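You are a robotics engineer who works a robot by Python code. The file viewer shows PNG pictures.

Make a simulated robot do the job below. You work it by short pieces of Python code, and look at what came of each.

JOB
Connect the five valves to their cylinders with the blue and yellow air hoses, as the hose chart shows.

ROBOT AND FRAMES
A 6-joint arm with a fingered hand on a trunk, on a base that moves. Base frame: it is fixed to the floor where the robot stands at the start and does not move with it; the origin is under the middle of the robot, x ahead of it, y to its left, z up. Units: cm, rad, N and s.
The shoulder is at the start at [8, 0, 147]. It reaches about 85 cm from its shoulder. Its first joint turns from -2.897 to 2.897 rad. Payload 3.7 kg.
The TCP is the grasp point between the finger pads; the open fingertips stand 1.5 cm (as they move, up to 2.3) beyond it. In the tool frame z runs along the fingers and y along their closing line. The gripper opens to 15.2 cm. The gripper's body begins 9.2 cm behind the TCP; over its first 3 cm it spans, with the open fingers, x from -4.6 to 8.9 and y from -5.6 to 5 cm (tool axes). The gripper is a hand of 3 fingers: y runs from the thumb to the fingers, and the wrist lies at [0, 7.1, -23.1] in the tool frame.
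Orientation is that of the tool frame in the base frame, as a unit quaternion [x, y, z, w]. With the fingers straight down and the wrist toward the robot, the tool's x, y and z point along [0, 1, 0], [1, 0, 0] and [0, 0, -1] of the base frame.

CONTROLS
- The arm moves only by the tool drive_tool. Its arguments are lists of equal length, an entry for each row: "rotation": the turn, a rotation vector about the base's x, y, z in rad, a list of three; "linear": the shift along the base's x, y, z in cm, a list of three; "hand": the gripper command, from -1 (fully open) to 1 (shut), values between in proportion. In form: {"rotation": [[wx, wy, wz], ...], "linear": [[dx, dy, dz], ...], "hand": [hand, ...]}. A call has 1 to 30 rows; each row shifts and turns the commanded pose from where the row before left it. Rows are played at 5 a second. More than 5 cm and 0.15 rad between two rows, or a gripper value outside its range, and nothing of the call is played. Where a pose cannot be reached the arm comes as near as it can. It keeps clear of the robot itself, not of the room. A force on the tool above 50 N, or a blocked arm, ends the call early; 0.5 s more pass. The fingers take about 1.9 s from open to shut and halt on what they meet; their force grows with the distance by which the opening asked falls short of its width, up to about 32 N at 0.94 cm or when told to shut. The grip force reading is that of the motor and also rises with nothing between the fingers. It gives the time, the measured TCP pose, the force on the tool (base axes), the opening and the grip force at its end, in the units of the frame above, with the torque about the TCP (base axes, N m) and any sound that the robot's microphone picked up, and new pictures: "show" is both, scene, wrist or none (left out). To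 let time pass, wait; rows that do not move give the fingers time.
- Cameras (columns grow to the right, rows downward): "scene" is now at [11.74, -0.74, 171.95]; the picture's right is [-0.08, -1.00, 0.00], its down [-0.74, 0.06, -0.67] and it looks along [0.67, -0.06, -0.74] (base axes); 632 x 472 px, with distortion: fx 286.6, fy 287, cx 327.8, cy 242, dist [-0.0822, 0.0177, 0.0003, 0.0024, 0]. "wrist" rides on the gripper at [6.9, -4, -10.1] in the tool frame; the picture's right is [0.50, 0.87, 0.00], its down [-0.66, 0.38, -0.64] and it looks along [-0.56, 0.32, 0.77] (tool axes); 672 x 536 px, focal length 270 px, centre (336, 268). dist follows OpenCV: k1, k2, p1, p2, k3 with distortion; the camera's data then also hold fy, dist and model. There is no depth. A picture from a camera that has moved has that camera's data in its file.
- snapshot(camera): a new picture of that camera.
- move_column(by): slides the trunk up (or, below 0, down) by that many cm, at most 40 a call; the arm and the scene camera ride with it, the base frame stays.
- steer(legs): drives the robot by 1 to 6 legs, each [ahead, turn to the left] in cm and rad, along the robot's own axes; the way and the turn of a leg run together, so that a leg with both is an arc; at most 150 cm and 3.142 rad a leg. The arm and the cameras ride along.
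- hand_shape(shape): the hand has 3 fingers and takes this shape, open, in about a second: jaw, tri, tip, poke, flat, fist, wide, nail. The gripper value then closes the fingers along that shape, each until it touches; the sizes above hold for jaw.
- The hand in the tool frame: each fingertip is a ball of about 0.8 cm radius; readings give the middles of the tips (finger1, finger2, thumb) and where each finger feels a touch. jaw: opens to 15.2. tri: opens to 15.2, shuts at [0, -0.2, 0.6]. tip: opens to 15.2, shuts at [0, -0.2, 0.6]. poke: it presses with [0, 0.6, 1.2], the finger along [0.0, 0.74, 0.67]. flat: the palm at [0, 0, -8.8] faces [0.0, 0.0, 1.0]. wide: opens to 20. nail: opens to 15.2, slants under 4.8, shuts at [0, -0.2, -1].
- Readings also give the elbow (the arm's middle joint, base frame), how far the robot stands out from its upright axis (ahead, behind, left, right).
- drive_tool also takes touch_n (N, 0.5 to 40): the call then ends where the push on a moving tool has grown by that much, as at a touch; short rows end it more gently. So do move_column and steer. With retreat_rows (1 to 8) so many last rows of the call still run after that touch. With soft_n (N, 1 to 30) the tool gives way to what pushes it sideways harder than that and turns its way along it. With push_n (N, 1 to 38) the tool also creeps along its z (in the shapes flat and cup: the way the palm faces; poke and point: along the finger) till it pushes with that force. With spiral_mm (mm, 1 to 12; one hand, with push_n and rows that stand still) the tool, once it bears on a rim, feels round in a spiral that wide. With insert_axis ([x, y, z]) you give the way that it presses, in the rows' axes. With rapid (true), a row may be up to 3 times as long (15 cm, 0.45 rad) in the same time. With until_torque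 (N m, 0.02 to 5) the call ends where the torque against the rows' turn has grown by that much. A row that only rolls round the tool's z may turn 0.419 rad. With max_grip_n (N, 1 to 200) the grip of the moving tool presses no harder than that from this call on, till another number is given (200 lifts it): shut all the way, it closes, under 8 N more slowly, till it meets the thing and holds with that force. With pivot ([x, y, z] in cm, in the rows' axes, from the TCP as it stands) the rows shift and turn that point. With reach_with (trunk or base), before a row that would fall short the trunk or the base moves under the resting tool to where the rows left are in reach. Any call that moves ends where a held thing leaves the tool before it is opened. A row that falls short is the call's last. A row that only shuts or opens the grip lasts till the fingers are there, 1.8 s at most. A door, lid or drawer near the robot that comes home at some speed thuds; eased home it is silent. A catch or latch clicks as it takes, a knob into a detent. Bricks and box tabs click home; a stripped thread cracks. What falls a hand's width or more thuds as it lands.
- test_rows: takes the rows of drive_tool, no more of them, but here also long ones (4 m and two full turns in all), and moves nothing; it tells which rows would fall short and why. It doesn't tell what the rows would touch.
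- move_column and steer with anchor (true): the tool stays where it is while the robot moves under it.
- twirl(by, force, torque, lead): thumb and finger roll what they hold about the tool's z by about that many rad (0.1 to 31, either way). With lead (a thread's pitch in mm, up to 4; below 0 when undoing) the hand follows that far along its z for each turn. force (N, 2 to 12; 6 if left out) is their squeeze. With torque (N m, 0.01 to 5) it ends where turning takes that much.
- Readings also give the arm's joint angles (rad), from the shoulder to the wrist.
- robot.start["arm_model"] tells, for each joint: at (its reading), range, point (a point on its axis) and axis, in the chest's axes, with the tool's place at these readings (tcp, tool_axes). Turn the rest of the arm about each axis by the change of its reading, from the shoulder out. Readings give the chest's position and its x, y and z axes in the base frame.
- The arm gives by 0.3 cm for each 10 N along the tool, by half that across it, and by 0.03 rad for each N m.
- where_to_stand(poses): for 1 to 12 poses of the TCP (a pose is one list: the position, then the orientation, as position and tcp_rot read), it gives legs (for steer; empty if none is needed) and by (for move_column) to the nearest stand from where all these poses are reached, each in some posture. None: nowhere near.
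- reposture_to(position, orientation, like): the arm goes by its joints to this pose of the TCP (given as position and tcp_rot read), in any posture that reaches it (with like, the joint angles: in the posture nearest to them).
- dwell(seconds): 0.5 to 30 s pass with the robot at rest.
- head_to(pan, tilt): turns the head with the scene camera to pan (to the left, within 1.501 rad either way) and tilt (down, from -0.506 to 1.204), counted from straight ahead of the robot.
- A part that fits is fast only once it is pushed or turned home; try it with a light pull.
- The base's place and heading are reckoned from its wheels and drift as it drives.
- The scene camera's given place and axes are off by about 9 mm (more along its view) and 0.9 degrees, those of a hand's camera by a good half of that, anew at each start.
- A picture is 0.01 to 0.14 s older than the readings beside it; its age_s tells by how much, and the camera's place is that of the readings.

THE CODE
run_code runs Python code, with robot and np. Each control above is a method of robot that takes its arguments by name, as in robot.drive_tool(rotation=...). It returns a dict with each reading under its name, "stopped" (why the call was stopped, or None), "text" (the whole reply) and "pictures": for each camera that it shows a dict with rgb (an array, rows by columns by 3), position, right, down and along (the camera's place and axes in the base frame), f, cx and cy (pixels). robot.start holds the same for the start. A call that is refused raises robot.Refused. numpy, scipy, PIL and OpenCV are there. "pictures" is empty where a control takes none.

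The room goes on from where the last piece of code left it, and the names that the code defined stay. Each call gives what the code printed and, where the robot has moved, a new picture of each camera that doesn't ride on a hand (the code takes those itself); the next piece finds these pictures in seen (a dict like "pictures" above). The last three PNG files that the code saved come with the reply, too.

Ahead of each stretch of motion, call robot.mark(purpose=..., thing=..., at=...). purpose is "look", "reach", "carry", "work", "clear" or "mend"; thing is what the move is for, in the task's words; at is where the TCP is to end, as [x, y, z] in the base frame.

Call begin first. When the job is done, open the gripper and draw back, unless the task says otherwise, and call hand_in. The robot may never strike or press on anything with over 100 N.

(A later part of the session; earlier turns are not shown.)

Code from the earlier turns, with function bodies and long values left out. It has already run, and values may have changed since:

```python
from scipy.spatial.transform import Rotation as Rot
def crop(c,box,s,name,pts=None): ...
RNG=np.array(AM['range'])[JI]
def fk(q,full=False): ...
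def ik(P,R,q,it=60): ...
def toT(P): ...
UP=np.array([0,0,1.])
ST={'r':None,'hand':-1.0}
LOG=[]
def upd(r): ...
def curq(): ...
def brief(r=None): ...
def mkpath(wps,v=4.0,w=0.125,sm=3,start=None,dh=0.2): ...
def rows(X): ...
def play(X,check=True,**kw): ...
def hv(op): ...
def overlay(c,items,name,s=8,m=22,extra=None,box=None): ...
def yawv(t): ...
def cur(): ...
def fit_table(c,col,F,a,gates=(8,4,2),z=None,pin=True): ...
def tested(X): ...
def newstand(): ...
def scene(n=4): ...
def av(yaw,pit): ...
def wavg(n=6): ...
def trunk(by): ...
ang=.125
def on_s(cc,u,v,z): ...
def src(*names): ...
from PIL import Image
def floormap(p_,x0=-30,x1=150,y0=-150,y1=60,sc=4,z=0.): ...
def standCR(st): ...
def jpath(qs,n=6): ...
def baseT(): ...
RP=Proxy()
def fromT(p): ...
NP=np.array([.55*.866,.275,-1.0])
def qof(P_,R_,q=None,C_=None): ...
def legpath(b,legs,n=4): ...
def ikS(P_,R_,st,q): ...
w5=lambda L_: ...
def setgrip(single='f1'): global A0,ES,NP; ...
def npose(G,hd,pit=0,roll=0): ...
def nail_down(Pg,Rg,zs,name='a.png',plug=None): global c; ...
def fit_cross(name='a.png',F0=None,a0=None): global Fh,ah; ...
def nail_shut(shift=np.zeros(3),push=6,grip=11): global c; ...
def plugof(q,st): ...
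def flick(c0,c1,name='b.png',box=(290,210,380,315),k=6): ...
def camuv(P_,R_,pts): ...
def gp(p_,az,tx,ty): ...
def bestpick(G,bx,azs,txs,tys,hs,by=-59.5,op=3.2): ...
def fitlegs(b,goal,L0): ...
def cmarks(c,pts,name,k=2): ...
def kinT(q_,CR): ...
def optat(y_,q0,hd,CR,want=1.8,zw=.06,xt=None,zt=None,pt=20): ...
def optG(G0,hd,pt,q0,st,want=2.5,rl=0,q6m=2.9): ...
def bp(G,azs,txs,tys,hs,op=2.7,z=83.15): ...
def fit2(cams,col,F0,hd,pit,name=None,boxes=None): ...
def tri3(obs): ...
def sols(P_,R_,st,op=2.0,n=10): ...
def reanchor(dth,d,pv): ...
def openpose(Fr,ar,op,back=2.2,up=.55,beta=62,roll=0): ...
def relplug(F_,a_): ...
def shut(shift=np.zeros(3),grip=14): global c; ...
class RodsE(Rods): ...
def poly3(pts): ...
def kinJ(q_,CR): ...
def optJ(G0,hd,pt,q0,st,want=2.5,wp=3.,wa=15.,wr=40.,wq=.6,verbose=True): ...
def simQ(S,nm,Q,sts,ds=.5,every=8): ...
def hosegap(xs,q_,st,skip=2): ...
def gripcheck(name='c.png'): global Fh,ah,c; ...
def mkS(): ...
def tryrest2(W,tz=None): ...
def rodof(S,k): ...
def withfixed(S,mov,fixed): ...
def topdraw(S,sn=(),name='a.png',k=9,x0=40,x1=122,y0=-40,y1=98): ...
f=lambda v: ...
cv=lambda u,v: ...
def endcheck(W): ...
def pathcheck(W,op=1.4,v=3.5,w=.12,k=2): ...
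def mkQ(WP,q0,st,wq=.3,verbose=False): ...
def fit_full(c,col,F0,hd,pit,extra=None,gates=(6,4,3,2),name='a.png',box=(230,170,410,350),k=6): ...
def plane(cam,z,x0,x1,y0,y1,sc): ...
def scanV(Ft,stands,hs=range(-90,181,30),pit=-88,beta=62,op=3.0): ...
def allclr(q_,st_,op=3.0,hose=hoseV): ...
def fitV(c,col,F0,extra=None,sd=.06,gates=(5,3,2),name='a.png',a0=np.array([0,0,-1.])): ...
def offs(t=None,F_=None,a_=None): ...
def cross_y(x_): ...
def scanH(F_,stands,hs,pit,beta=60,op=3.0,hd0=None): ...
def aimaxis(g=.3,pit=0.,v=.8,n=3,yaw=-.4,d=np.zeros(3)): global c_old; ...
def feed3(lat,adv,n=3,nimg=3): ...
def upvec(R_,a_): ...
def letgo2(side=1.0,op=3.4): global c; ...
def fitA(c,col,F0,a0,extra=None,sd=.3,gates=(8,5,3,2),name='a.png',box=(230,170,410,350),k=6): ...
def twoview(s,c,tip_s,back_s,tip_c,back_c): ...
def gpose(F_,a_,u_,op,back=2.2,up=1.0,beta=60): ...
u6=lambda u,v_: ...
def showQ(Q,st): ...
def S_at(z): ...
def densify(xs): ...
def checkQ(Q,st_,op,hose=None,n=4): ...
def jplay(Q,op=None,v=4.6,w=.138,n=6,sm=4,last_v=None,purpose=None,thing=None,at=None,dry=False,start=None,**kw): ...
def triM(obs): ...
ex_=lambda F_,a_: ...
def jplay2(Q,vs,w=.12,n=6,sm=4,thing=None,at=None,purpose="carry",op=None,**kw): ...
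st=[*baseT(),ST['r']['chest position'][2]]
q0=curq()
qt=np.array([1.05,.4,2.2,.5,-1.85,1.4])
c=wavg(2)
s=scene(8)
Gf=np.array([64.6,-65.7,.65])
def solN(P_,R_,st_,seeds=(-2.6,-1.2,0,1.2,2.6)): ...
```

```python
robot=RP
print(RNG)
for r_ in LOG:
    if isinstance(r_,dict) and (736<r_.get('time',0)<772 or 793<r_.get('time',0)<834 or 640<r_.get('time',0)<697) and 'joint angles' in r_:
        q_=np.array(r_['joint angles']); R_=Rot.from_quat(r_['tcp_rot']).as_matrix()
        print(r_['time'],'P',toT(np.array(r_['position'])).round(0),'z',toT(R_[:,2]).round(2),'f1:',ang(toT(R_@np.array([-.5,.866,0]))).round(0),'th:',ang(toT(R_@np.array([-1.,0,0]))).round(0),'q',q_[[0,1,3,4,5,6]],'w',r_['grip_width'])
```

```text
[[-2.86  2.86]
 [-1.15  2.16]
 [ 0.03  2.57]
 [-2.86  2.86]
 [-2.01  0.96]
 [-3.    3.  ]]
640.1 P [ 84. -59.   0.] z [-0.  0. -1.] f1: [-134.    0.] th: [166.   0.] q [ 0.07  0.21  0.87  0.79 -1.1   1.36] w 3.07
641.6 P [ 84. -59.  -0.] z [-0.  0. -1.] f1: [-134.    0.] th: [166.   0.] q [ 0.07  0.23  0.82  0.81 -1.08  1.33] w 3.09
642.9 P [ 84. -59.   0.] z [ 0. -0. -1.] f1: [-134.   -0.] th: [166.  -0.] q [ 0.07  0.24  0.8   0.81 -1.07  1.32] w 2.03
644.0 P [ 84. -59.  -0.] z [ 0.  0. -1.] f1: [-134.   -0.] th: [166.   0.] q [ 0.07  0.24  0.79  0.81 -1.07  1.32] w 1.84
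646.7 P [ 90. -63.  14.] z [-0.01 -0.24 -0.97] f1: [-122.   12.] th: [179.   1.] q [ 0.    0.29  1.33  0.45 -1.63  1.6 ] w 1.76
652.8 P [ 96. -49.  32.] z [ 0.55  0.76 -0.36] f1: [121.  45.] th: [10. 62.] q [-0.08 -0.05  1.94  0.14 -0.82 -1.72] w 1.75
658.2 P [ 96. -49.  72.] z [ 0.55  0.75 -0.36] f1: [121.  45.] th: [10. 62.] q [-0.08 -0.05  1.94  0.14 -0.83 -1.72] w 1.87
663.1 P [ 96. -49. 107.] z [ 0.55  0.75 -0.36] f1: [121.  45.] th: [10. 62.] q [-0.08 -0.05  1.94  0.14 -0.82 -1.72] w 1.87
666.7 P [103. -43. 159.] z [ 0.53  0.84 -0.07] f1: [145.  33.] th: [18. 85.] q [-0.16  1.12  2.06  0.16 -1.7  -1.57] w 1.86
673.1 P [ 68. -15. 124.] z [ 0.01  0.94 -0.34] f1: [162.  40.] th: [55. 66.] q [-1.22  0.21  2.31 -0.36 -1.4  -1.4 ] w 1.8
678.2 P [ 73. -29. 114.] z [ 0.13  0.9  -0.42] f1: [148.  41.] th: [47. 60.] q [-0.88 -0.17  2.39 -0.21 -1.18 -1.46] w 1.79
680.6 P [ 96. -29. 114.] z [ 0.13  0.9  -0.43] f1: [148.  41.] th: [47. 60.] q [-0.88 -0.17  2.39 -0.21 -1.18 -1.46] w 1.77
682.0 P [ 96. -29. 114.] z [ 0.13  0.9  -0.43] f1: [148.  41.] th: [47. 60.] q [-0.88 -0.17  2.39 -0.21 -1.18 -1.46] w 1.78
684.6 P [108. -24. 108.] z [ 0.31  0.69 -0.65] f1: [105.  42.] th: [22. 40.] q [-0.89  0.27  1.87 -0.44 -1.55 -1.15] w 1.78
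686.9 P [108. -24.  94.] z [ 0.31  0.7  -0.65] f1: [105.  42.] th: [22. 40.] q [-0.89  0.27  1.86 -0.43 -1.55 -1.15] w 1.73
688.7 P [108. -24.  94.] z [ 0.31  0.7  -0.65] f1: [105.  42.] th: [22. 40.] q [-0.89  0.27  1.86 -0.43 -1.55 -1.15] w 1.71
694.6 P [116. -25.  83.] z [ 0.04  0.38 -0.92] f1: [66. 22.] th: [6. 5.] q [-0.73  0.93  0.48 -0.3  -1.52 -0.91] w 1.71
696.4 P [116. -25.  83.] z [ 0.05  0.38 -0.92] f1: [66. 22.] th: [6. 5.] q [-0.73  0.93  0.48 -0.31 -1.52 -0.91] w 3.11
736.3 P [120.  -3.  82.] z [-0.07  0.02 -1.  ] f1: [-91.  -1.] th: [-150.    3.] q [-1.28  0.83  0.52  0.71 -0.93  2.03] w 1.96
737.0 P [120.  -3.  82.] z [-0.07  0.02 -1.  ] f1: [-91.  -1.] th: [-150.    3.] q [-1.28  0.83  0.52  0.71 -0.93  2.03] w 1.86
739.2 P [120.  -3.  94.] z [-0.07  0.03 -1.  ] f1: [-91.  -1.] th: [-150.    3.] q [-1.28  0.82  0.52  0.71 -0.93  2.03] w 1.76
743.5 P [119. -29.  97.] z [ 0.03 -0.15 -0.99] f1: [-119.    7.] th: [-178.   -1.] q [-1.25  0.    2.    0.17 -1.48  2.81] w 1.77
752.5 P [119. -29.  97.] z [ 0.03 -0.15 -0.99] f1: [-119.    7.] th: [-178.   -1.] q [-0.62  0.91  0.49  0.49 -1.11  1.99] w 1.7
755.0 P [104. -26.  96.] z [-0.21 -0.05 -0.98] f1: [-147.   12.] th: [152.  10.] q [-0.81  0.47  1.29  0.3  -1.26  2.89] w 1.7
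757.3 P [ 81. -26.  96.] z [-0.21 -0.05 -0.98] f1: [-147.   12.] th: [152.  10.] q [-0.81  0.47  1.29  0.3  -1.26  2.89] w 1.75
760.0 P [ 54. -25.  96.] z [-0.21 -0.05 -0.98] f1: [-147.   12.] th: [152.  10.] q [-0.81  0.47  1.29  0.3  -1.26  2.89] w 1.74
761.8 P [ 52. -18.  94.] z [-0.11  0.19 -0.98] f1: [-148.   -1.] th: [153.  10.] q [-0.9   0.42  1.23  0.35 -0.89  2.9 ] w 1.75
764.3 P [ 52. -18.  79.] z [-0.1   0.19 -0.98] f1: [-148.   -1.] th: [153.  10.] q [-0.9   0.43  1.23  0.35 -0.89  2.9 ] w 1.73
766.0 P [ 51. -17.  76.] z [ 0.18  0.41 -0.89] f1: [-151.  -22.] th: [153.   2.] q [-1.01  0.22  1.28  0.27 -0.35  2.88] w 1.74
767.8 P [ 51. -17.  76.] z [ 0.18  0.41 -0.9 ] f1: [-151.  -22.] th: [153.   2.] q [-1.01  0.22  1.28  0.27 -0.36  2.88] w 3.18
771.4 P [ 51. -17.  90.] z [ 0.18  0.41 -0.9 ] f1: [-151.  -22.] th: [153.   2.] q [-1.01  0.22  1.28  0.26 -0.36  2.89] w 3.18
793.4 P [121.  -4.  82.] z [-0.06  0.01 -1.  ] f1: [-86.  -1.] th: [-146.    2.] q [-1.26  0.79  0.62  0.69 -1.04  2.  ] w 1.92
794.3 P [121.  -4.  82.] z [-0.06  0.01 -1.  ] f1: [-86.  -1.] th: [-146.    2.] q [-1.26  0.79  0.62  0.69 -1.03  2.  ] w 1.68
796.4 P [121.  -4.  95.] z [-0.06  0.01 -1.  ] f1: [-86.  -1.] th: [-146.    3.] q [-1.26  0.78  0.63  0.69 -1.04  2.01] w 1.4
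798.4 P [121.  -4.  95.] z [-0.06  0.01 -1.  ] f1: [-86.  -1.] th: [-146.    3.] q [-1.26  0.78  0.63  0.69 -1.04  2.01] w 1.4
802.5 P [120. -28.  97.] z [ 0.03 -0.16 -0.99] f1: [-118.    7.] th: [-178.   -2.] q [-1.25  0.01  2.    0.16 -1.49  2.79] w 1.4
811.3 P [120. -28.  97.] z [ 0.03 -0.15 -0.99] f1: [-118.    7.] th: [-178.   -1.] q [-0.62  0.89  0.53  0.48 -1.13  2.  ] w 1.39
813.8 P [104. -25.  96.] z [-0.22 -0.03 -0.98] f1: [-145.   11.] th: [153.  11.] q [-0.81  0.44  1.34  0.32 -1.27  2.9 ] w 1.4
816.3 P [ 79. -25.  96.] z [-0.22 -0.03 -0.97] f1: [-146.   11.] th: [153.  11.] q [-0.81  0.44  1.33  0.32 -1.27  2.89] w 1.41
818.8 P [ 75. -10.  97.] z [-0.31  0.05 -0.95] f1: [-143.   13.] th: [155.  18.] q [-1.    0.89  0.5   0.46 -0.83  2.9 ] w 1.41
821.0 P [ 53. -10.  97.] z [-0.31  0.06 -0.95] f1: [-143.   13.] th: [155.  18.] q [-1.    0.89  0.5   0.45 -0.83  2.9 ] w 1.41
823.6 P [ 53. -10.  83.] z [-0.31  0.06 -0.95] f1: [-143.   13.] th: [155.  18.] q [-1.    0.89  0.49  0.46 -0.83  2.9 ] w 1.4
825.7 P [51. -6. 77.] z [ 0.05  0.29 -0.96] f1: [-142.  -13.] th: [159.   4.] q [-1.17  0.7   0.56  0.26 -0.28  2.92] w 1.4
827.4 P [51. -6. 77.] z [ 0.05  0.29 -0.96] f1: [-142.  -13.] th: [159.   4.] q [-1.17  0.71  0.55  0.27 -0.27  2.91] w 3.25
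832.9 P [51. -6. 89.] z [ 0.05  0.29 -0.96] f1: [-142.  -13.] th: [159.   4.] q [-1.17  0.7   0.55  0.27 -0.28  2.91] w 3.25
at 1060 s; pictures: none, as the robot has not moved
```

```python
robot=RP
setgrip('thumb')
for b_ in ((22,-57,-90),(24,-57,-90),(24,-50,-60),(25,-50,-45),(27,-48,-40)):
    for h in (65,68):
        P_,R_=npose(Gf,170); print(b_,h,'dist',np.hypot(Gf[0]-b_[0],Gf[1]-b_[1]).round(0),[q_.round(2) for q_ in solN(P_,R_,(*b_,h))])
for G_,hd,pt in (((48,59,77),205,0),((48,59,77),205,-15),((50,60,75),205,-25)):
  for ro in (-30,-15,0,15,30):
        P_,R_=npose(np.array(G_,float),hd,pt,ro); 
        for q_ in solN(P_,R_,st): print('  ',pt,ro,q_.round(2),'tool z',toT(R_[:,2]).round(2),allclr(q_,st,3.2)[:2])
```

```text
(22, -57, -90) 65 dist 43.0 [array([-1.37,  0.52,  0.61,  0.74, -1.25,  1.26])]
(22, -57, -90) 68 dist 43.0 []
(24, -57, -90) 65 dist 42.0 [array([-1.36,  0.41,  0.81,  0.72, -1.32,  1.31])]
(24, -57, -90) 68 dist 42.0 []
(24, -50, -60) 65 dist 44.0 [array([-0.61,  0.35,  0.9 ,  0.67, -1.49,  1.17])]
(24, -50, -60) 68 dist 44.0 [array([-0.61,  0.44,  0.61,  0.69, -1.33,  1.04])]
(25, -50, -45) 65 dist 43.0 [array([-0.29,  0.28,  1.02,  0.66, -1.56,  1.15])]
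(25, -50, -45) 68 dist 43.0 [array([-0.29,  0.35,  0.78,  0.66, -1.42,  1.05])]
(27, -48, -40) 65 dist 42.0 [array([-0.11,  0.25,  1.06,  0.63, -1.62,  1.09])]
(27, -48, -40) 68 dist 42.0 [array([-0.11,  0.31,  0.84,  0.63, -1.49,  1.  ])]
   0 -30 [-1.28 -0.24  1.87  0.99 -0.79  2.05] tool z [-0.21  0.45 -0.87] (np.float64(8.3), np.float64(5.8))
   0 -15 [-1.39 -0.13  1.93  0.55 -1.    2.47] tool z [-0.11  0.23 -0.97] (np.float64(9.1), np.float64(6.2))
   0 0 [-1.49  0.02  1.87  0.31 -1.27  2.67] tool z [ 0.  0. -1.] (np.float64(9.7), np.float64(6.5))
   0 15 [-1.57  0.18  1.72  0.16 -1.49  2.77] tool z [ 0.11 -0.23 -0.97] (np.float64(11.2), np.float64(6.9))
   0 30 [-1.63  0.35  1.46  0.06 -1.64  2.81] tool z [ 0.21 -0.45 -0.87] (np.float64(13.3), np.float64(7.4))
   -15 -30 [-1.44 -0.3   1.9   0.84 -0.56  1.96] tool z [-0.01  0.55 -0.84] (np.float64(9.4), np.float64(6.5))
   -15 -15 [-1.58 -0.2   1.97  0.24 -0.81  2.54] tool z [ 0.12  0.34 -0.93] (np.float64(9.6), np.float64(6.9))
   -15 0 [-1.67 -0.04  1.92 -0.01 -1.14  2.76] tool z [ 0.23  0.11 -0.97] (np.float64(10.3), np.float64(7.4))
   -15 15 [-1.73  0.13  1.76 -0.13 -1.4   2.84] tool z [ 0.34 -0.13 -0.93] (np.float64(11.8), np.float64(8.0))
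   -15 30 [-1.77  0.3   1.51 -0.22 -1.58  2.9 ] tool z [ 0.41 -0.36 -0.84] (np.float64(14.2), np.float64(8.5))
   -25 -30 [-1.45 -0.29  1.78  0.95 -0.42  1.66] tool z [ 0.12  0.61 -0.78] (np.float64(7.9), np.float64(4.9))
   -25 -15 [-1.62 -0.21  1.86  0.09 -0.63  2.52] tool z [ 0.26  0.41 -0.88] (np.float64(9.2), np.float64(5.5))
   -25 0 [-1.72 -0.06  1.81 -0.2  -0.97  2.78] tool z [ 0.38  0.18 -0.91] (np.float64(10.2), np.float64(6.1))
   -25 15 [-1.78  0.11  1.66 -0.32 -1.25  2.88] tool z [ 0.48 -0.06 -0.88] (np.float64(11.8), np.float64(6.5))
   -25 30 [-1.81  0.29  1.39 -0.4  -1.43  2.95] tool z [ 0.54 -0.3  -0.78] (np.float64(14.4), np.float64(6.9))
at 1060 s; pictures: none, as the robot has not moved
```

```python
robot=RP
legs=[[-22.4,0],[0,-1.612],[58,0],[14,.785]]
print(legpath(baseT(),legs)[[3,7,11,15]].round(1))
robot.mark(purpose="mend",thing="the fallen blue hose",at=fromT(Gf).tolist())
r=upd(robot.steer(legs=legs)); newstand(); brief(); print(baseT())
s=scene(6); Image.fromarray(s['rgb']).resize((1264,944),Image.LANCZOS).save('a.png')
Image.fromarray(floormap(s,x0=20,x1=140,y0=-120,y1=0,sc=8)).save('b.png')
```

```text
[[ 19.8  20.7   2.4]
 [ 19.8  20.7 -89.9]
 [ 19.9 -37.3 -89.9]
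 [ 25.1 -49.9 -44.9]]
t 1070.8 stop None P [-8.817, -106.503, 102.69] F [-0.2, -0.2, 0.1] w 0.03 ff 13.9 q [1.052, 0.408, 0.0, 2.199, 0.501, -1.861, 1.408] chest z 128.06
   fingertips [[0.58, 0.44, 0.62], [-0.46, 0.32, 0.54], [0.04, -0.75, 0.59]]
[ 22.81 -50.34 -46.48]
at 1071 s; pictures: scene, a.png, b.png
```

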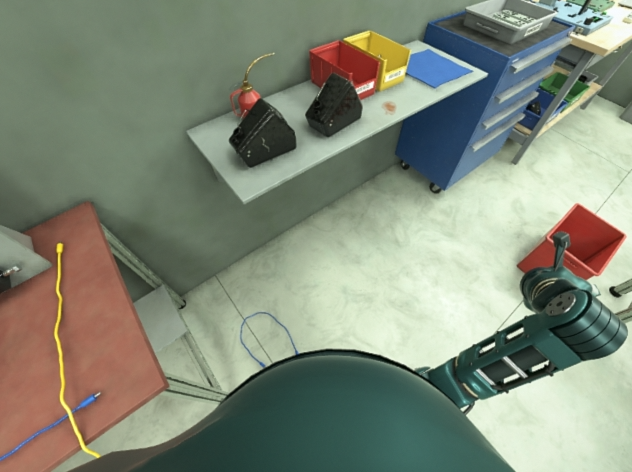

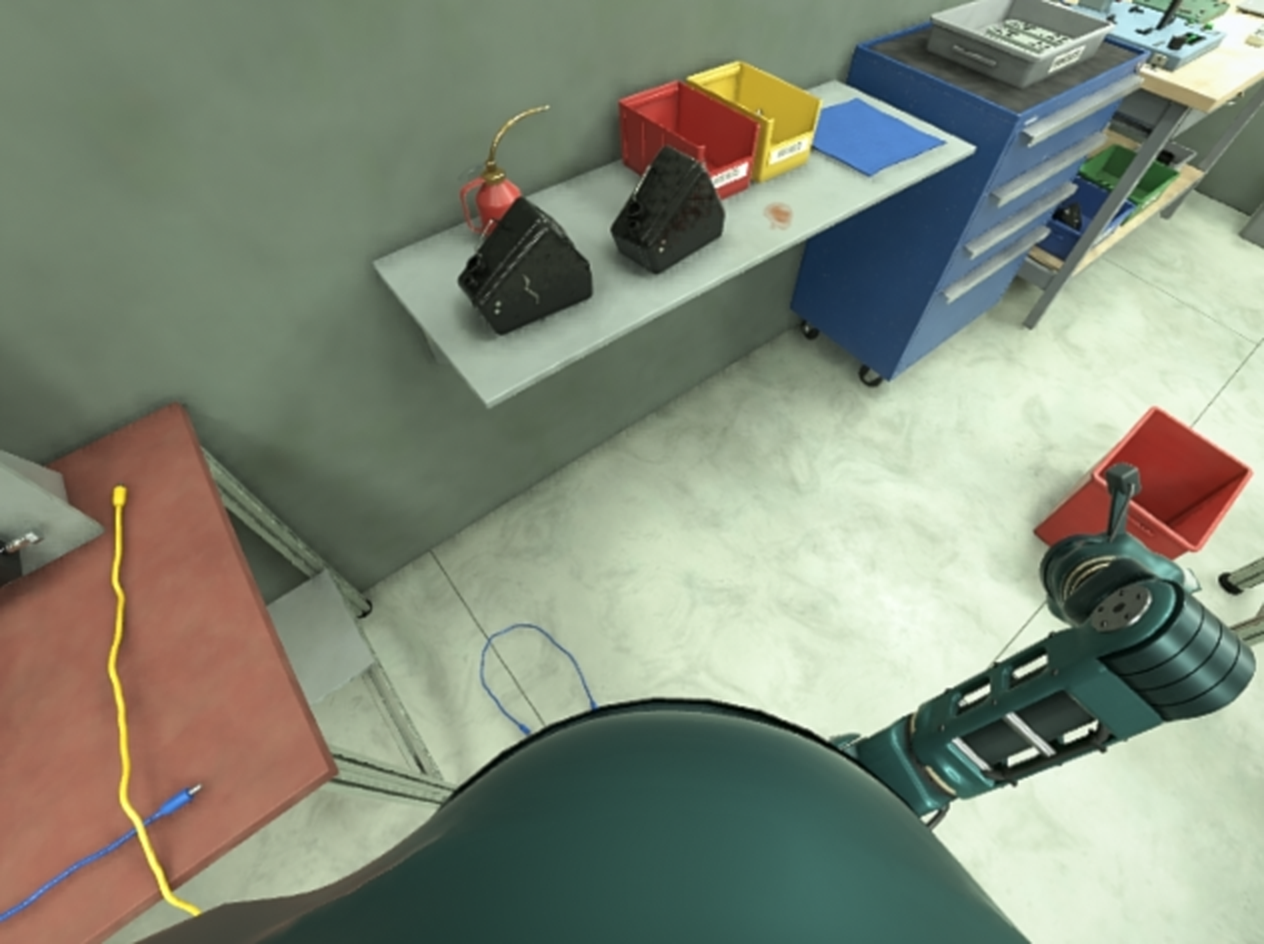

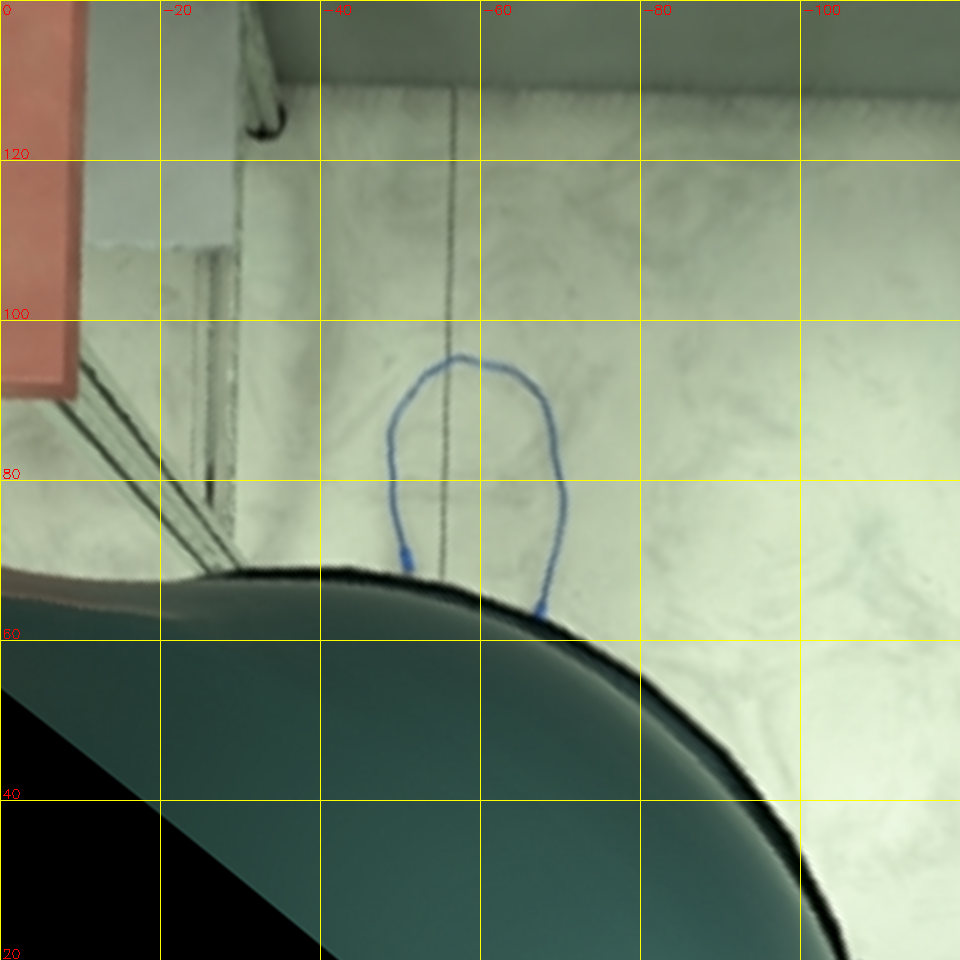

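```python
robot=RP
st=[*baseT(),ST['r']['chest position'][2]]; q0=curq()
Gf=np.array([63.3,-67.2,.65])
for h in (64.5,66,68):
    P_,R_=npose(Gf,166); print(h,[q_.round(2) for q_ in solN(P_,R_,(*st[:3],h))],[q_.round(2) for q_ in solN(P_+6*UP,R_,(*st[:3],h))])
qp=solN(P_+7*UP,R_,(*st[:3],65.))[0]
CR=standCR(st); print(toT(CR[0]+CR[1]@fk(qp)[0]))
checkQ([q0,qp],st,3.1,n=8)
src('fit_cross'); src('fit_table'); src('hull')
```

```text
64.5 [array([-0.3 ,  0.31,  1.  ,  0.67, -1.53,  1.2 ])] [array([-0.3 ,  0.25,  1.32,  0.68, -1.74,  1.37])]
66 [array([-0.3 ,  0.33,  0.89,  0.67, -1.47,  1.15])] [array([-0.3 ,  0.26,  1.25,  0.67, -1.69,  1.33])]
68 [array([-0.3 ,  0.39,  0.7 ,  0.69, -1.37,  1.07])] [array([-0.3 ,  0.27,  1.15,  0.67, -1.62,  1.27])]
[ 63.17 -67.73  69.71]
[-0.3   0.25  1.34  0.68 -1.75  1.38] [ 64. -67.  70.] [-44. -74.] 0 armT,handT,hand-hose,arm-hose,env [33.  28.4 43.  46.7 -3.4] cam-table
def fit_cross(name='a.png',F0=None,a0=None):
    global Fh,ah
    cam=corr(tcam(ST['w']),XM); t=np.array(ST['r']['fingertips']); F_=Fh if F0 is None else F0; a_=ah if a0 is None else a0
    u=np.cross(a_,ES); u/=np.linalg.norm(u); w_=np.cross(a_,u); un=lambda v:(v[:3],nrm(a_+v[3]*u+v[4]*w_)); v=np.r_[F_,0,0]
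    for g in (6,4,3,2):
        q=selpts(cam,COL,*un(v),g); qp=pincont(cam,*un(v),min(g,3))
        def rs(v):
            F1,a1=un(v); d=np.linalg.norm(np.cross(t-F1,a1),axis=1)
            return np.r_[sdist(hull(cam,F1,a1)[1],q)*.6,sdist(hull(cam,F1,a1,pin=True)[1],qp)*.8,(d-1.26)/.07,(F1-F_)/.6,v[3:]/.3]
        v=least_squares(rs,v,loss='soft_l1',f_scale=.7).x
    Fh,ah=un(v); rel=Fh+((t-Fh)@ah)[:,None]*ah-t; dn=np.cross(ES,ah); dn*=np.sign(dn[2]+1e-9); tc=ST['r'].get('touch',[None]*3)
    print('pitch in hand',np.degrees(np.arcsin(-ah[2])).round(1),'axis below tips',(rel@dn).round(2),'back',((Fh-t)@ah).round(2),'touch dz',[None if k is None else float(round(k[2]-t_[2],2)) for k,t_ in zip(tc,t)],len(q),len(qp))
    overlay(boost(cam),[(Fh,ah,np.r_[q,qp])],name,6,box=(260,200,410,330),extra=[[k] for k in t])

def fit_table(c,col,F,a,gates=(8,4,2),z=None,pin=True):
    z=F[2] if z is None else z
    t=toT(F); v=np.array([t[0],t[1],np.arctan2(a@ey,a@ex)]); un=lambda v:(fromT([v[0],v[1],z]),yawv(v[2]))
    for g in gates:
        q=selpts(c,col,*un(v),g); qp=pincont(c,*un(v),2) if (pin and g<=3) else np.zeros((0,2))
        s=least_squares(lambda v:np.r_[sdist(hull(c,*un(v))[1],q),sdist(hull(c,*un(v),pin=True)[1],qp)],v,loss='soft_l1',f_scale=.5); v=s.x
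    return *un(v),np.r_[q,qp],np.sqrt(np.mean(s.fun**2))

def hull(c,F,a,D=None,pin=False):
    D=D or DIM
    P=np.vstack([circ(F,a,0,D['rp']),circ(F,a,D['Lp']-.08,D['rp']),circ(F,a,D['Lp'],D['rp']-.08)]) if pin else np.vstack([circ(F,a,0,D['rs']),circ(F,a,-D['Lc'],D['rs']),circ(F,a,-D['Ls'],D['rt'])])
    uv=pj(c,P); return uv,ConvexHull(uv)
at 1071 s; pictures: none, as the robot has not moved
```

```python
robot=RP
COL='B'; Pg,Rg=npose(Gf,166)
robot.mark(purpose="mend",thing="the fallen blue hose",at=Pg.tolist())
r=upd(robot.hand_shape(shape='nail')); ST['hand']=-1.
ps=jpath([curq(),qp],10); X=mkpath([(P_,R_,hv(3.1) if i==9 else -1+(hv(3.1)+1)*min(1,(i+1)/8),4.8) for i,(P_,R_) in enumerate(ps)],w=.14,sm=3); print(len(X))
r=play(tested(X)); brief()
trunk(-40.)
c=wavg(3); Ff,af=fromT(Gf+1.2*av(166,0)),yawv(np.radians(166))
overlay(c,[(Ff,af)],'a.png',3,box=(160,60,500,380))
```

```text
20
t 1076.3 stop None P [45.852, -80.757, 69.73] F [0.7, -0.3, 0.6] w 2.99 ff 0.2 q [-0.298, 0.241, 0.0, 1.358, 0.686, -1.761, 1.379] chest z 128.03
   fingertips [[2.0, 1.18, -1.03], [-2.03, 1.18, -1.1], [0.03, -2.35, -0.88]]
   joints allow a turn about the tool's z of [1.571, -0.524]
t 1081.7 stop None P [46.053, -80.826, 29.84] F [0.4, -0.3, -0.3] w 2.99 ff 0.1 q [-0.298, 0.239, 0.0, 1.347, 0.686, -1.754, 1.372] chest z 88.29
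   fingertips [[2.0, 1.18, -1.03], [-2.03, 1.18, -1.1], [0.03, -2.35, -0.88]]
at 1082 s; pictures: scene, a.png
```

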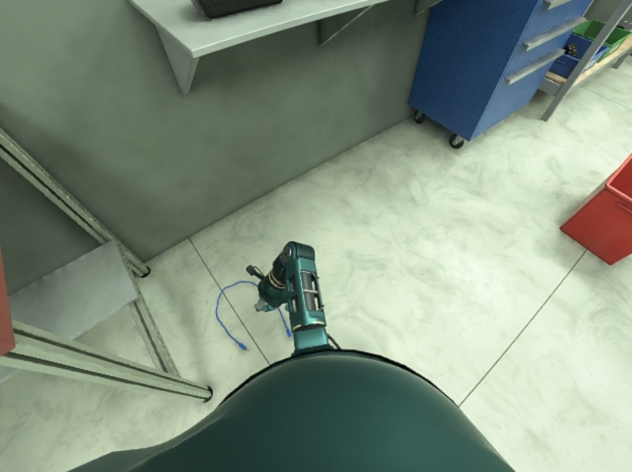

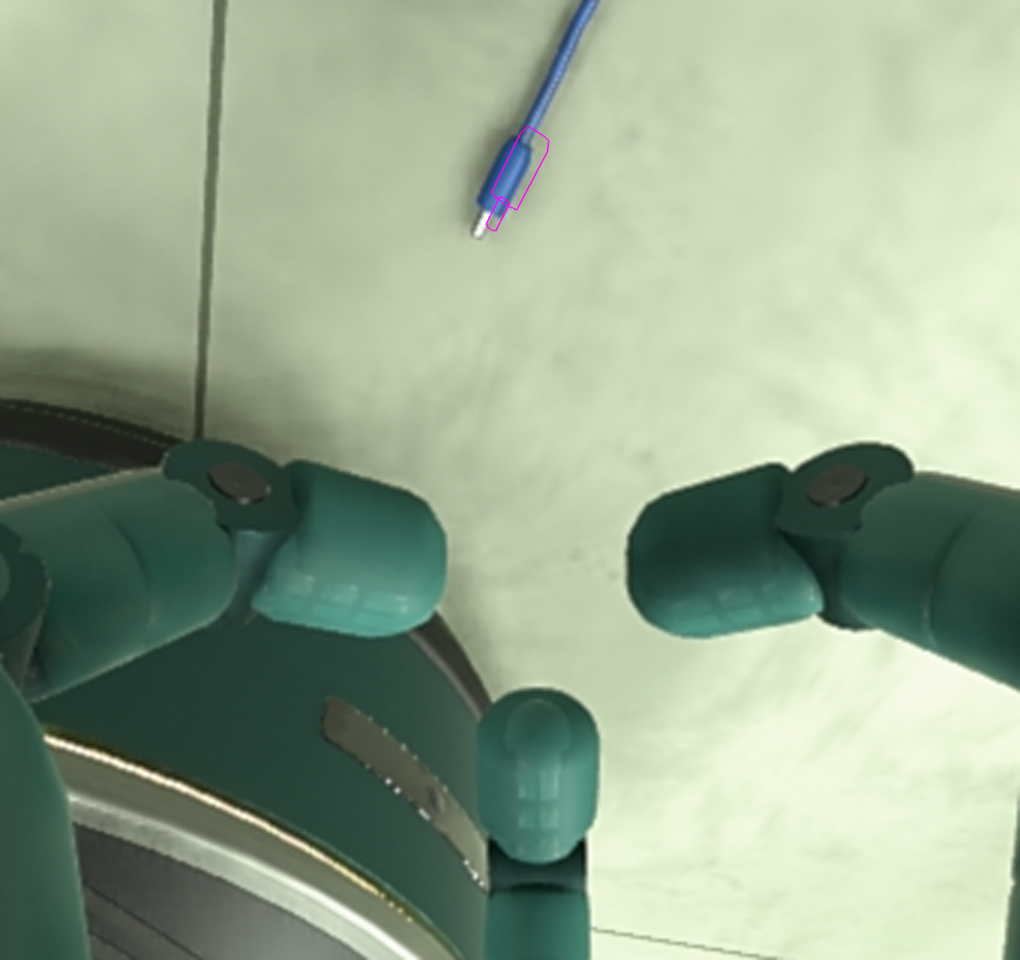

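```python
robot=RP
c_f1=c; Ff,af,q_,e_=fit_table(c,'B',Ff,af,gates=(10,6,3,2)); print(toT(Ff),ang(toT(af)),e_); Ff1=Ff
trunk(-22.5); st=[*baseT(),ST['r']['chest position'][2]]
c=wavg(4); Ff,af,q_,e_=fit_table(c,'B',Ff,af,gates=(10,6,3,2)); print(toT(Ff),ang(toT(af)),e_,len(q_))
for z_ in (.3,.65,1.0):
    print(z_,[ (toT(o[0]).round(2),round(o[3],2)) for o in (fit_table(cc,'B',Ff,af,gates=(8,4,2),z=z_) for cc in (c_f1,c))])
overlay(c,[(Ff,af,q_)],'a.png',5,box=(240,130,440,330))
```

```text
[ 61.68 -66.42   0.65] [165.03   0.  ] 0.6707602290500269
t 1085.1 stop None P [45.992, -80.736, 7.33] F [-0.5, 0.7, 0.0] w 2.99 ff 0.1 q [-0.298, 0.241, 0.0, 1.354, 0.686, -1.759, 1.377] chest z 65.57
   fingertips [[2.0, 1.18, -1.03], [-2.03, 1.18, -1.1], [0.03, -2.35, -0.88]]
[ 61.39 -66.54   0.65] [165.06   0.  ] 0.5850835474009429 126
0.3 [(array([ 61.48, -66.38,   0.3 ]), np.float64(0.47)), (array([ 61.26, -66.57,   0.3 ]), np.float64(0.4))]
0.65 [(array([ 61.56, -66.4 ,   0.65]), np.float64(0.57)), (array([ 61.39, -66.55,   0.65]), np.float64(0.56))]
1.0 [(array([ 61.62, -66.39,   1.  ]), np.float64(0.54)), (array([ 61.47, -66.51,   1.  ]), np.float64(0.63))]
at 1085 s; pictures: scene, a.png
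```

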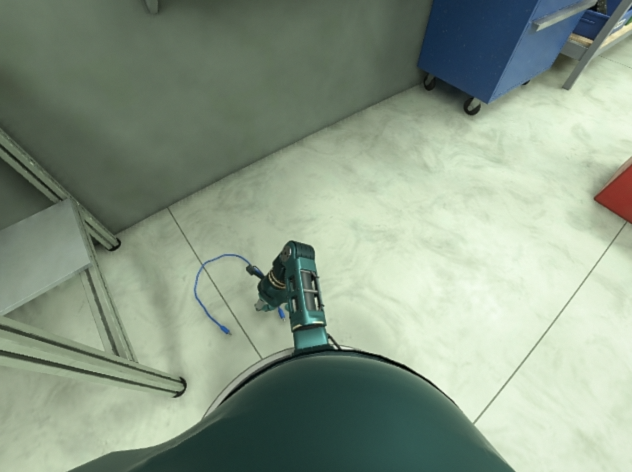

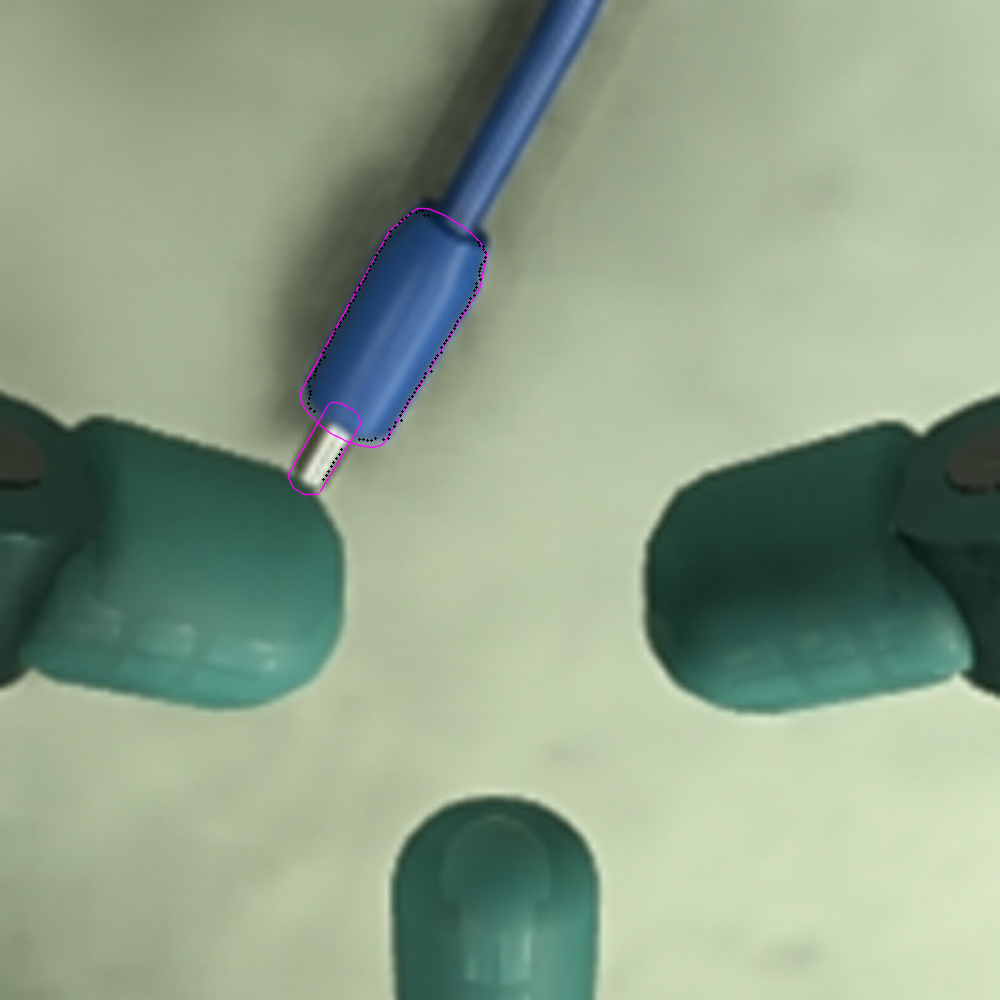

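```python
robot=RP
print([(r_['time'],r_['position'][2],r_['force'][2]) for r_ in LOG if 639<r_.get('time',0)<645])
Ff=fromT([61.33,-66.56,.65]); af=yawv(np.radians(165))
G=toT(Ff-1.25*af); G[2]=.8
Pg,Rg=npose(G,165); print(toT(Pg),qof(Pg,Rg))
robot.mark(purpose="mend",thing="the fallen blue hose",at=Pg.tolist())
nail_down(Pg,Rg,0,plug=(Ff,af))
```

```text
[(640.1, 0.43, 0.6), (641.6, -0.24, 0.6), (642.9, 0.01, 4.5), (644.0, -0.29, 2.0)]
[ 62.4  -67.41  -0.2 ] [-0.31  0.28  1.    0.68 -1.5   1.2 ]
would fall short: row 3, 4, 5, 6, 7, 8, 9 (row 3: the arm would meet the robot's body; short by 0.4 cm and 0.0 rad; the last pose is in reach with the trunk moved by 5.0 cm; with reach_with the robot looks for a place from which the rows are in reach)
fingertips at the last pose, as now bent (base frame): [[44.8, -80.8, 1.2], [41.3, -78.9, 1.3], [44.8, -76.7, 1.1]]
Traceback (most recent call last):
  File "code761", line 7, in <module>
    nail_down(Pg,Rg,0,plug=(Ff,af))
    ~~~~~~~~~^^^^^^^^^^^^^^^^^^^^^^
  File "code517", line 5, in nail_down
    r=play(tested(X)); assert not r['stopped']
           ~~~~~~^^^
  File "code454", line 4, in g
    globals()['robot']=RP; return f(*a,**k)
                                  ~^^^^^^^^
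  File "code78", line 7, in tested
    if 'every row is in reach' not in t: print(t); raise Exception('rows fall short')
                                                   ^^^^^^^^^^^^^^^^^^^^^^^^^^^^^^^^^^
Exception: rows fall short
at 1085 s; pictures: scene
```

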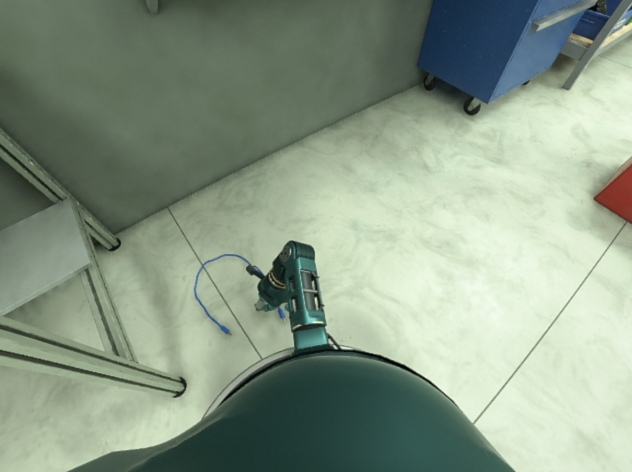

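```python
robot=RP
for h in (68,69,70,70.5): print(h,[q_.round(2) for q_ in solN(Pg-.3*UP,Rg,(*st[:3],h))])
r=upd(robot.move_column(by=4.2,anchor=True)); newstand(); brief(); st=[*baseT(),ST['r']['chest position'][2]]
c=wavg(4); Ff,af,q_,e_=fit_table(c,'B',Ff,af,gates=(6,3,2),z=.5); print(toT(Ff),ang(toT(af)),e_,len(q_))
G=toT(Ff-1.25*af); G[2]=.8; Pg,Rg=npose(G,ang(toT(af))[0])
X=mkpath([(Pg-.4*UP,Rg,None,1.)],sm=1); print(robot.test_rows(**rows(X))['text'][:400])
```

```text
68 [array([-0.3 ,  0.35,  0.77,  0.69, -1.38,  1.09])]
69 [array([-0.3 ,  0.39,  0.66,  0.7 , -1.32,  1.05])]
70 [array([-0.3 ,  0.44,  0.51,  0.72, -1.25,  0.98])]
70.5 []
t 1086.4 stop None P [45.922, -80.756, 7.14] F [0.59, 1.3, -0.4] w 2.99 ff 0.1 q [-0.298, 0.271, 0.0, 1.15, 0.672, -1.621, 1.267] chest z 69.71
   fingertips [[2.0, 1.18, -1.03], [-2.03, 1.18, -1.1], [0.03, -2.35, -0.88]]
[ 61.3  -66.55   0.5 ] [165.22   0.  ] 0.5362523159050354 124
every row is in reach
fingertips at the last pose, as now bent (base frame): [[44.8, -80.8, 0.5], [41.3, -78.9, 0.5], [44.8, -76.7, 0.4]]
at 1086 s; pictures: scene
```

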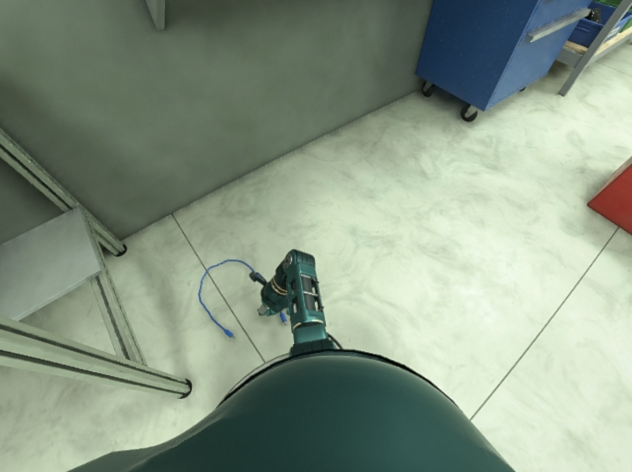

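```python
robot=RP
robot.mark(purpose="mend",thing="the fallen blue hose",at=Pg.tolist())
nail_down(Pg,Rg,0,plug=(Ff,af))
```

```text
t 1090.2 stop stopped in row 6: the force on the tool changed by as much as was asked; the commanded pose now lies on the row's line, as far along as the tool got P [45.368, -79.899, -0.09] F [-0.3, -0.3, 0.7] w 3.03 ff 0.1 q [-0.312, 0.386, 0.0, 0.649, 0.696, -1.309, 1.042] chest z 69.7
   fingertips [[2.0, 1.18, -1.03], [-2.03, 1.18, -1.1], [-0.01, -2.42, -0.96]]
   touch [None, None, [-0.05, -2.4, -0.15]]
   joints allow a turn about the tool's z of [0.524, -0.175]
   stopped in row 6 the force on the tool changed by as much as was asked; the commanded pose now lies on the row's line, as far along as the tool got
[[ 64.09 -69.12   0.91]
 [ 60.19 -68.1    0.98]
 [ 63.06 -65.13   0.82]]
at 1090 s; pictures: scene, a.png
```

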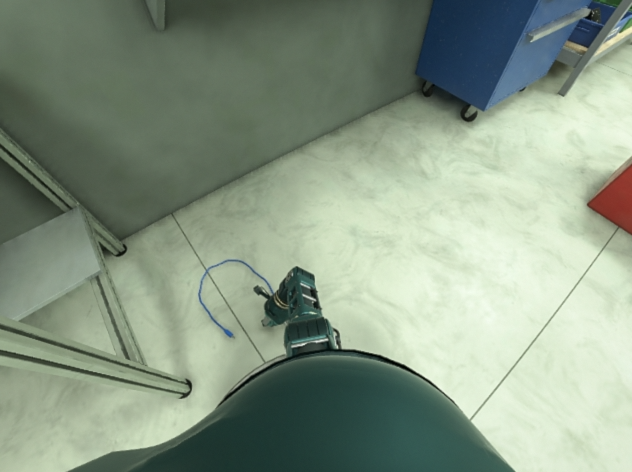

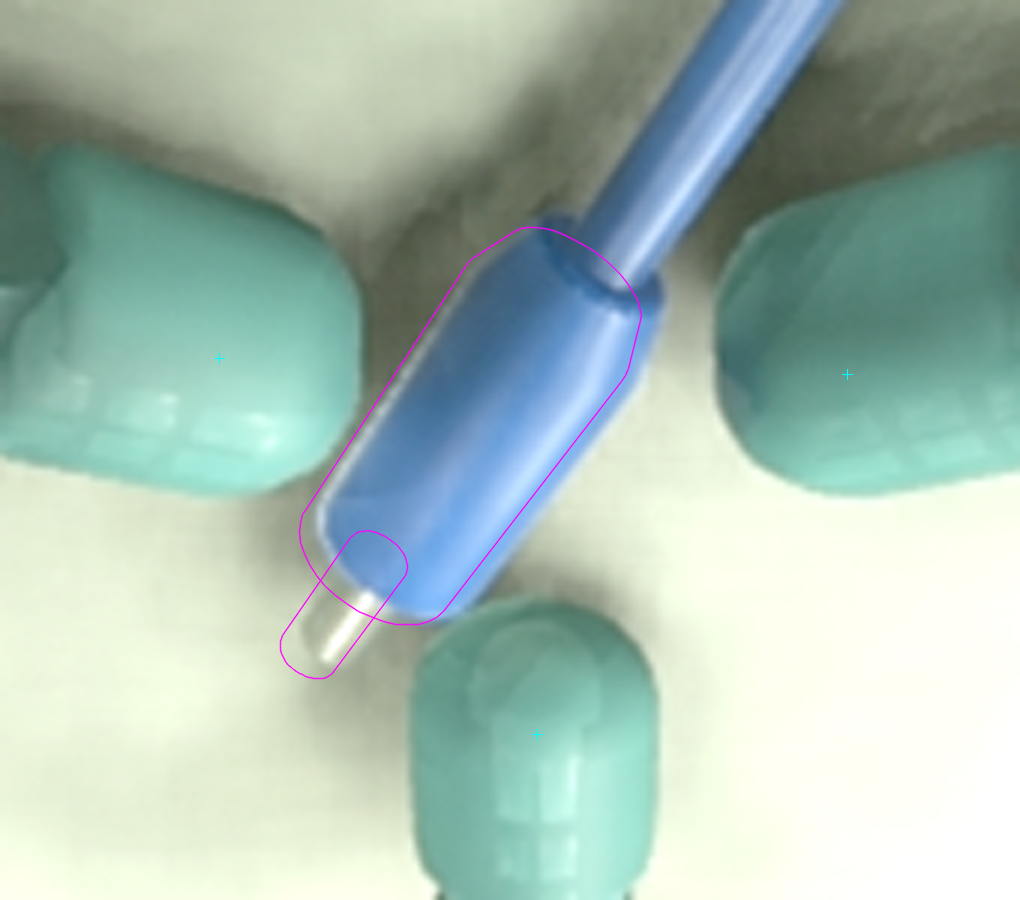

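```python
robot=RP
Ff,af,q_,e_=fit_table(c,'B',Ff,af,gates=(6,3,2),z=.6); print(toT(Ff),ang(toT(af)),e_,len(q_))
P,R=cur(); sh=(Ff-1.3*af)-(P+R@NP); sh[2]=0; print(toT(sh))
nail_shut(sh,push=6,grip=11)
```

```text
[ 61.5  -66.66   0.6 ] [164.96   0.  ] 0.5409904382685136 174
[ 0.16 -0.06  0.  ]
t 1091.5 stop None P [45.648, -79.898, -0.21] F [0.3, 0.5, 5.4] w 1.99 ff 5.3 q [-0.312, 0.398, 0.0, 0.623, 0.698, -1.299, 1.033] chest z 69.71
   mean force [-1.0, 0.49, 5.97]
   fingertips [[1.6, 0.92, -1.02], [-1.62, 0.94, -0.93], [-0.06, -1.79, -1.05]]
   touch [[1.46, 0.69, -0.28], [-1.44, 0.79, -0.43], [0.02, -1.28, -0.85]]
   joints allow a turn about the tool's z of [0.524, -0.175]
t 1092.7 stop None P [45.429, -79.959, -0.27] F [0.9, 0.5, 3.2] w 1.73 ff 10.8 q [-0.312, 0.4, 0.0, 0.614, 0.7, -1.295, 1.03] chest z 69.7
   mean force [0.55, 0.17, 2.15]
   fingertips [[1.08, 0.69, -1.12], [-1.39, 0.91, -1.15], [-0.03, -1.7, -1.11]]
   touch [[1.02, 0.02, -1.0], [-0.91, 0.35, -1.12], [0.01, -1.35, -0.89]]
   joints allow a turn about the tool's z of [0.524, -0.175]
[[ 63.38 -68.42   0.87]
 [ 60.94 -68.01   0.9 ]
 [ 62.91 -65.83   0.85]]
pitch in hand -2.9 axis below tips [-0.22 -0.06 -0.17] back [ 1.75 -0.72  0.75] touch dz [0.12, 0.03, 0.22] 72 11
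at 1093 s; pictures: scene, a.png
```

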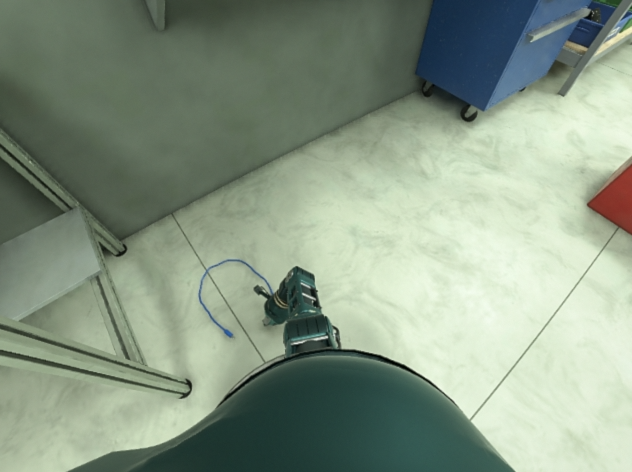

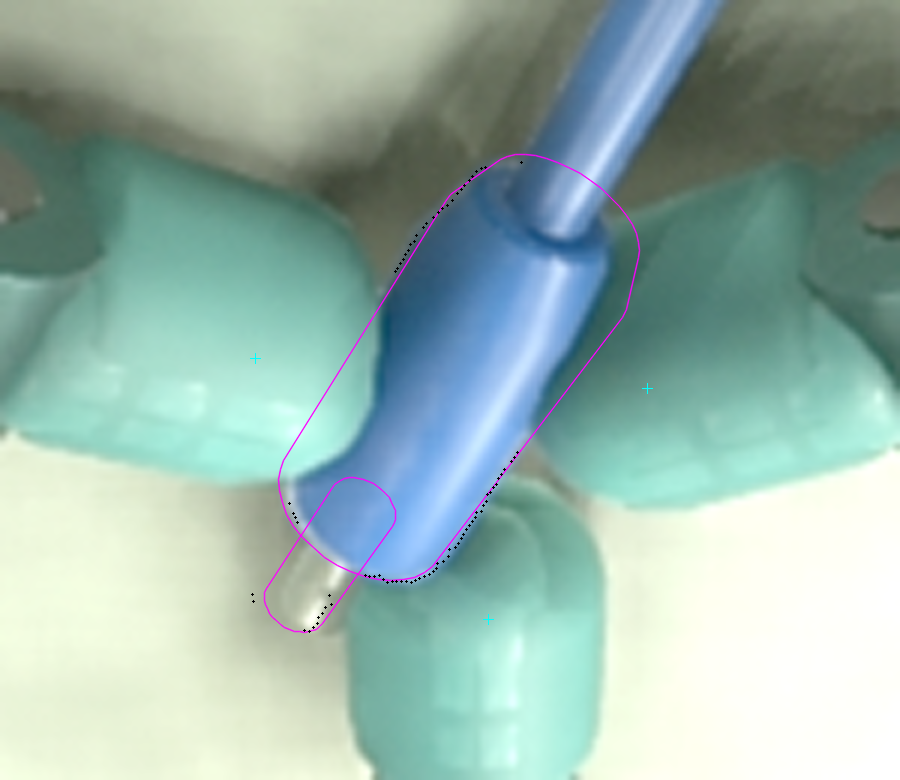

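```python
robot=RP
for r_ in LOG:
    if isinstance(r_,dict) and (594<r_.get('time',0)<597 or 618<r_.get('time',0)<620 or 642<r_.get('time',0)<667 or 736<r_.get('time',0)<744 or 793<r_.get('time',0)<799 or r_.get('time',0)>1091) and r_.get('touch'):
        t=np.array(r_['fingertips']); print(r_['time'],r_['finger_force'],t.tolist(),'dir',[None if k is None else (np.array(k)-t_).round(2).tolist() for k,t_ in zip(r_['touch'],t)])
overlay(c,[],'a.png',7,box=(270,200,400,330))
```

```text
594.4 5.0 [[1.48, 0.9, -1.02], [-1.36, 0.78, -1.1], [0.01, -1.7, -1.12]] dir [[-0.36, -0.25, 0.17], [0.39, 0.07, 0.28], [0.44, 0.51, 0.17]]
596.5 5.4 [[1.61, 0.85, -0.97], [-1.36, 0.78, -1.1], [0.01, -1.7, -1.12]] dir [[-0.61, -0.19, 0.02], [0.52, 0.15, 0.22], [0.36, 0.52, 0.24]]
619.0 5.1 [[1.47, 0.97, -1.03], [-1.36, 0.78, -1.1], [0.01, -1.7, -1.12]] dir [[-0.48, -0.38, 0.09], [0.61, -0.02, 0.16], [0.45, 0.61, 0.74]]
642.9 4.7 [[1.58, 0.96, -0.95], [-1.62, 0.92, -0.96], [-0.01, -1.82, -0.98]] dir [[-0.06, -0.25, 0.47], [0.22, -0.36, 0.47], [0.08, 0.53, 0.3]]
644.0 11.1 [[1.18, 0.71, -1.18], [-1.3, 0.77, -1.06], [0.04, -1.76, -1.1]] dir [[-0.06, -0.68, 0.13], [0.33, -0.45, -0.03], [-0.05, 0.48, 0.19]]
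646.7 8.1 [[1.31, 0.75, -1.07], [-1.47, 0.78, -1.03], [0.02, -1.66, -1.08]] dir [[-0.1, -0.71, 0.19], [0.48, -0.49, 0.06], [0.03, 0.41, 0.1]]
652.8 7.8 [[1.31, 0.75, -1.07], [-1.31, 0.73, -1.15], [0.0, -1.57, -1.17]] dir [[-0.16, -0.69, 0.25], [0.25, -0.41, 0.19], [0.07, 0.45, 0.1]]
658.2 7.3 [[1.37, 0.82, -1.2], [-1.3, 0.83, -1.27], [0.0, -1.57, -1.17]] dir [[-0.29, -0.74, 0.58], [0.29, -0.45, 0.12], [0.09, 0.49, 0.2]]
663.1 7.2 [[1.37, 0.82, -1.2], [-1.3, 0.83, -1.27], [0.0, -1.57, -1.17]] dir [[-0.27, -0.71, 0.48], [0.18, -0.51, 0.11], [0.06, 0.44, 0.17]]
666.7 8.2 [[1.37, 0.82, -1.2], [-1.32, 0.66, -1.23], [0.0, -1.57, -1.17]] dir [[-0.25, -0.71, 0.6], [0.24, -0.52, 0.17], [0.07, 0.48, 0.2]]
736.3 4.9 [[1.5, 0.85, -1.24], [-1.42, 0.84, -0.95], [-0.01, -1.67, -1.11]] dir [[-0.29, -0.04, 0.34], [0.61, 0.15, -0.11], [0.52, 0.45, -0.05]]
737.0 10.4 [[1.5, 0.85, -1.24], [-1.26, 0.68, -1.06], [0.03, -1.55, -1.11]] dir [[-0.27, -0.17, 0.36], [0.57, 0.32, -0.07], [0.41, 0.52, 0.09]]
739.2 9.9 [[1.46, 0.89, -1.03], [-1.26, 0.68, -1.06], [-0.01, -1.46, -1.2]] dir [[-0.47, -0.35, 0.08], [0.61, 0.34, -0.07], [0.42, 0.42, 0.09]]
743.5 10.4 [[1.58, 0.94, -1.21], [-1.26, 0.68, -1.06], [-0.02, -1.59, -1.12]] dir [[-0.55, -0.29, 0.26], [0.58, 0.34, 0.12], [0.43, 0.48, -0.01]]
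793.4 5.1 [[1.61, 0.83, -1.14], [-1.3, 0.79, -1.14], [0.04, -1.66, -1.11]] dir [[-0.36, -0.1, 0.42], [0.6, 0.21, -0.04], [0.49, 0.54, 0.17]]
794.3 10.5 [[1.52, 0.87, -1.15], [-1.09, 0.6, -1.25], [-0.05, -1.45, -1.04]] dir [[-0.36, -0.16, 0.23], [0.51, 0.16, 0.2], [0.38, 0.37, 0.02]]
796.4 10.3 [[1.43, 0.96, -0.92], [-0.99, 0.58, -1.11], [-0.05, -1.45, -1.04]] dir [[-0.4, -0.23, -0.1], [0.55, 0.29, 0.25], [0.51, 0.5, 0.12]]
798.4 9.5 [[1.43, 0.96, -0.92], [-0.99, 0.58, -1.11], [0.02, -1.45, -1.11]] dir [[-0.46, -0.3, -0.08], [0.45, 0.21, 0.12], [0.31, 0.52, 0.18]]
1091.5 5.3 [[1.6, 0.92, -1.02], [-1.62, 0.94, -0.93], [-0.06, -1.79, -1.05]] dir [[-0.14, -0.23, 0.74], [0.18, -0.15, 0.5], [0.08, 0.51, 0.2]]
1092.7 10.8 [[1.08, 0.69, -1.12], [-1.39, 0.91, -1.15], [-0.03, -1.7, -1.11]] dir [[-0.06, -0.67, 0.12], [0.48, -0.56, 0.03], [0.04, 0.35, 0.22]]
at 1093 s; pictures: a.png
```

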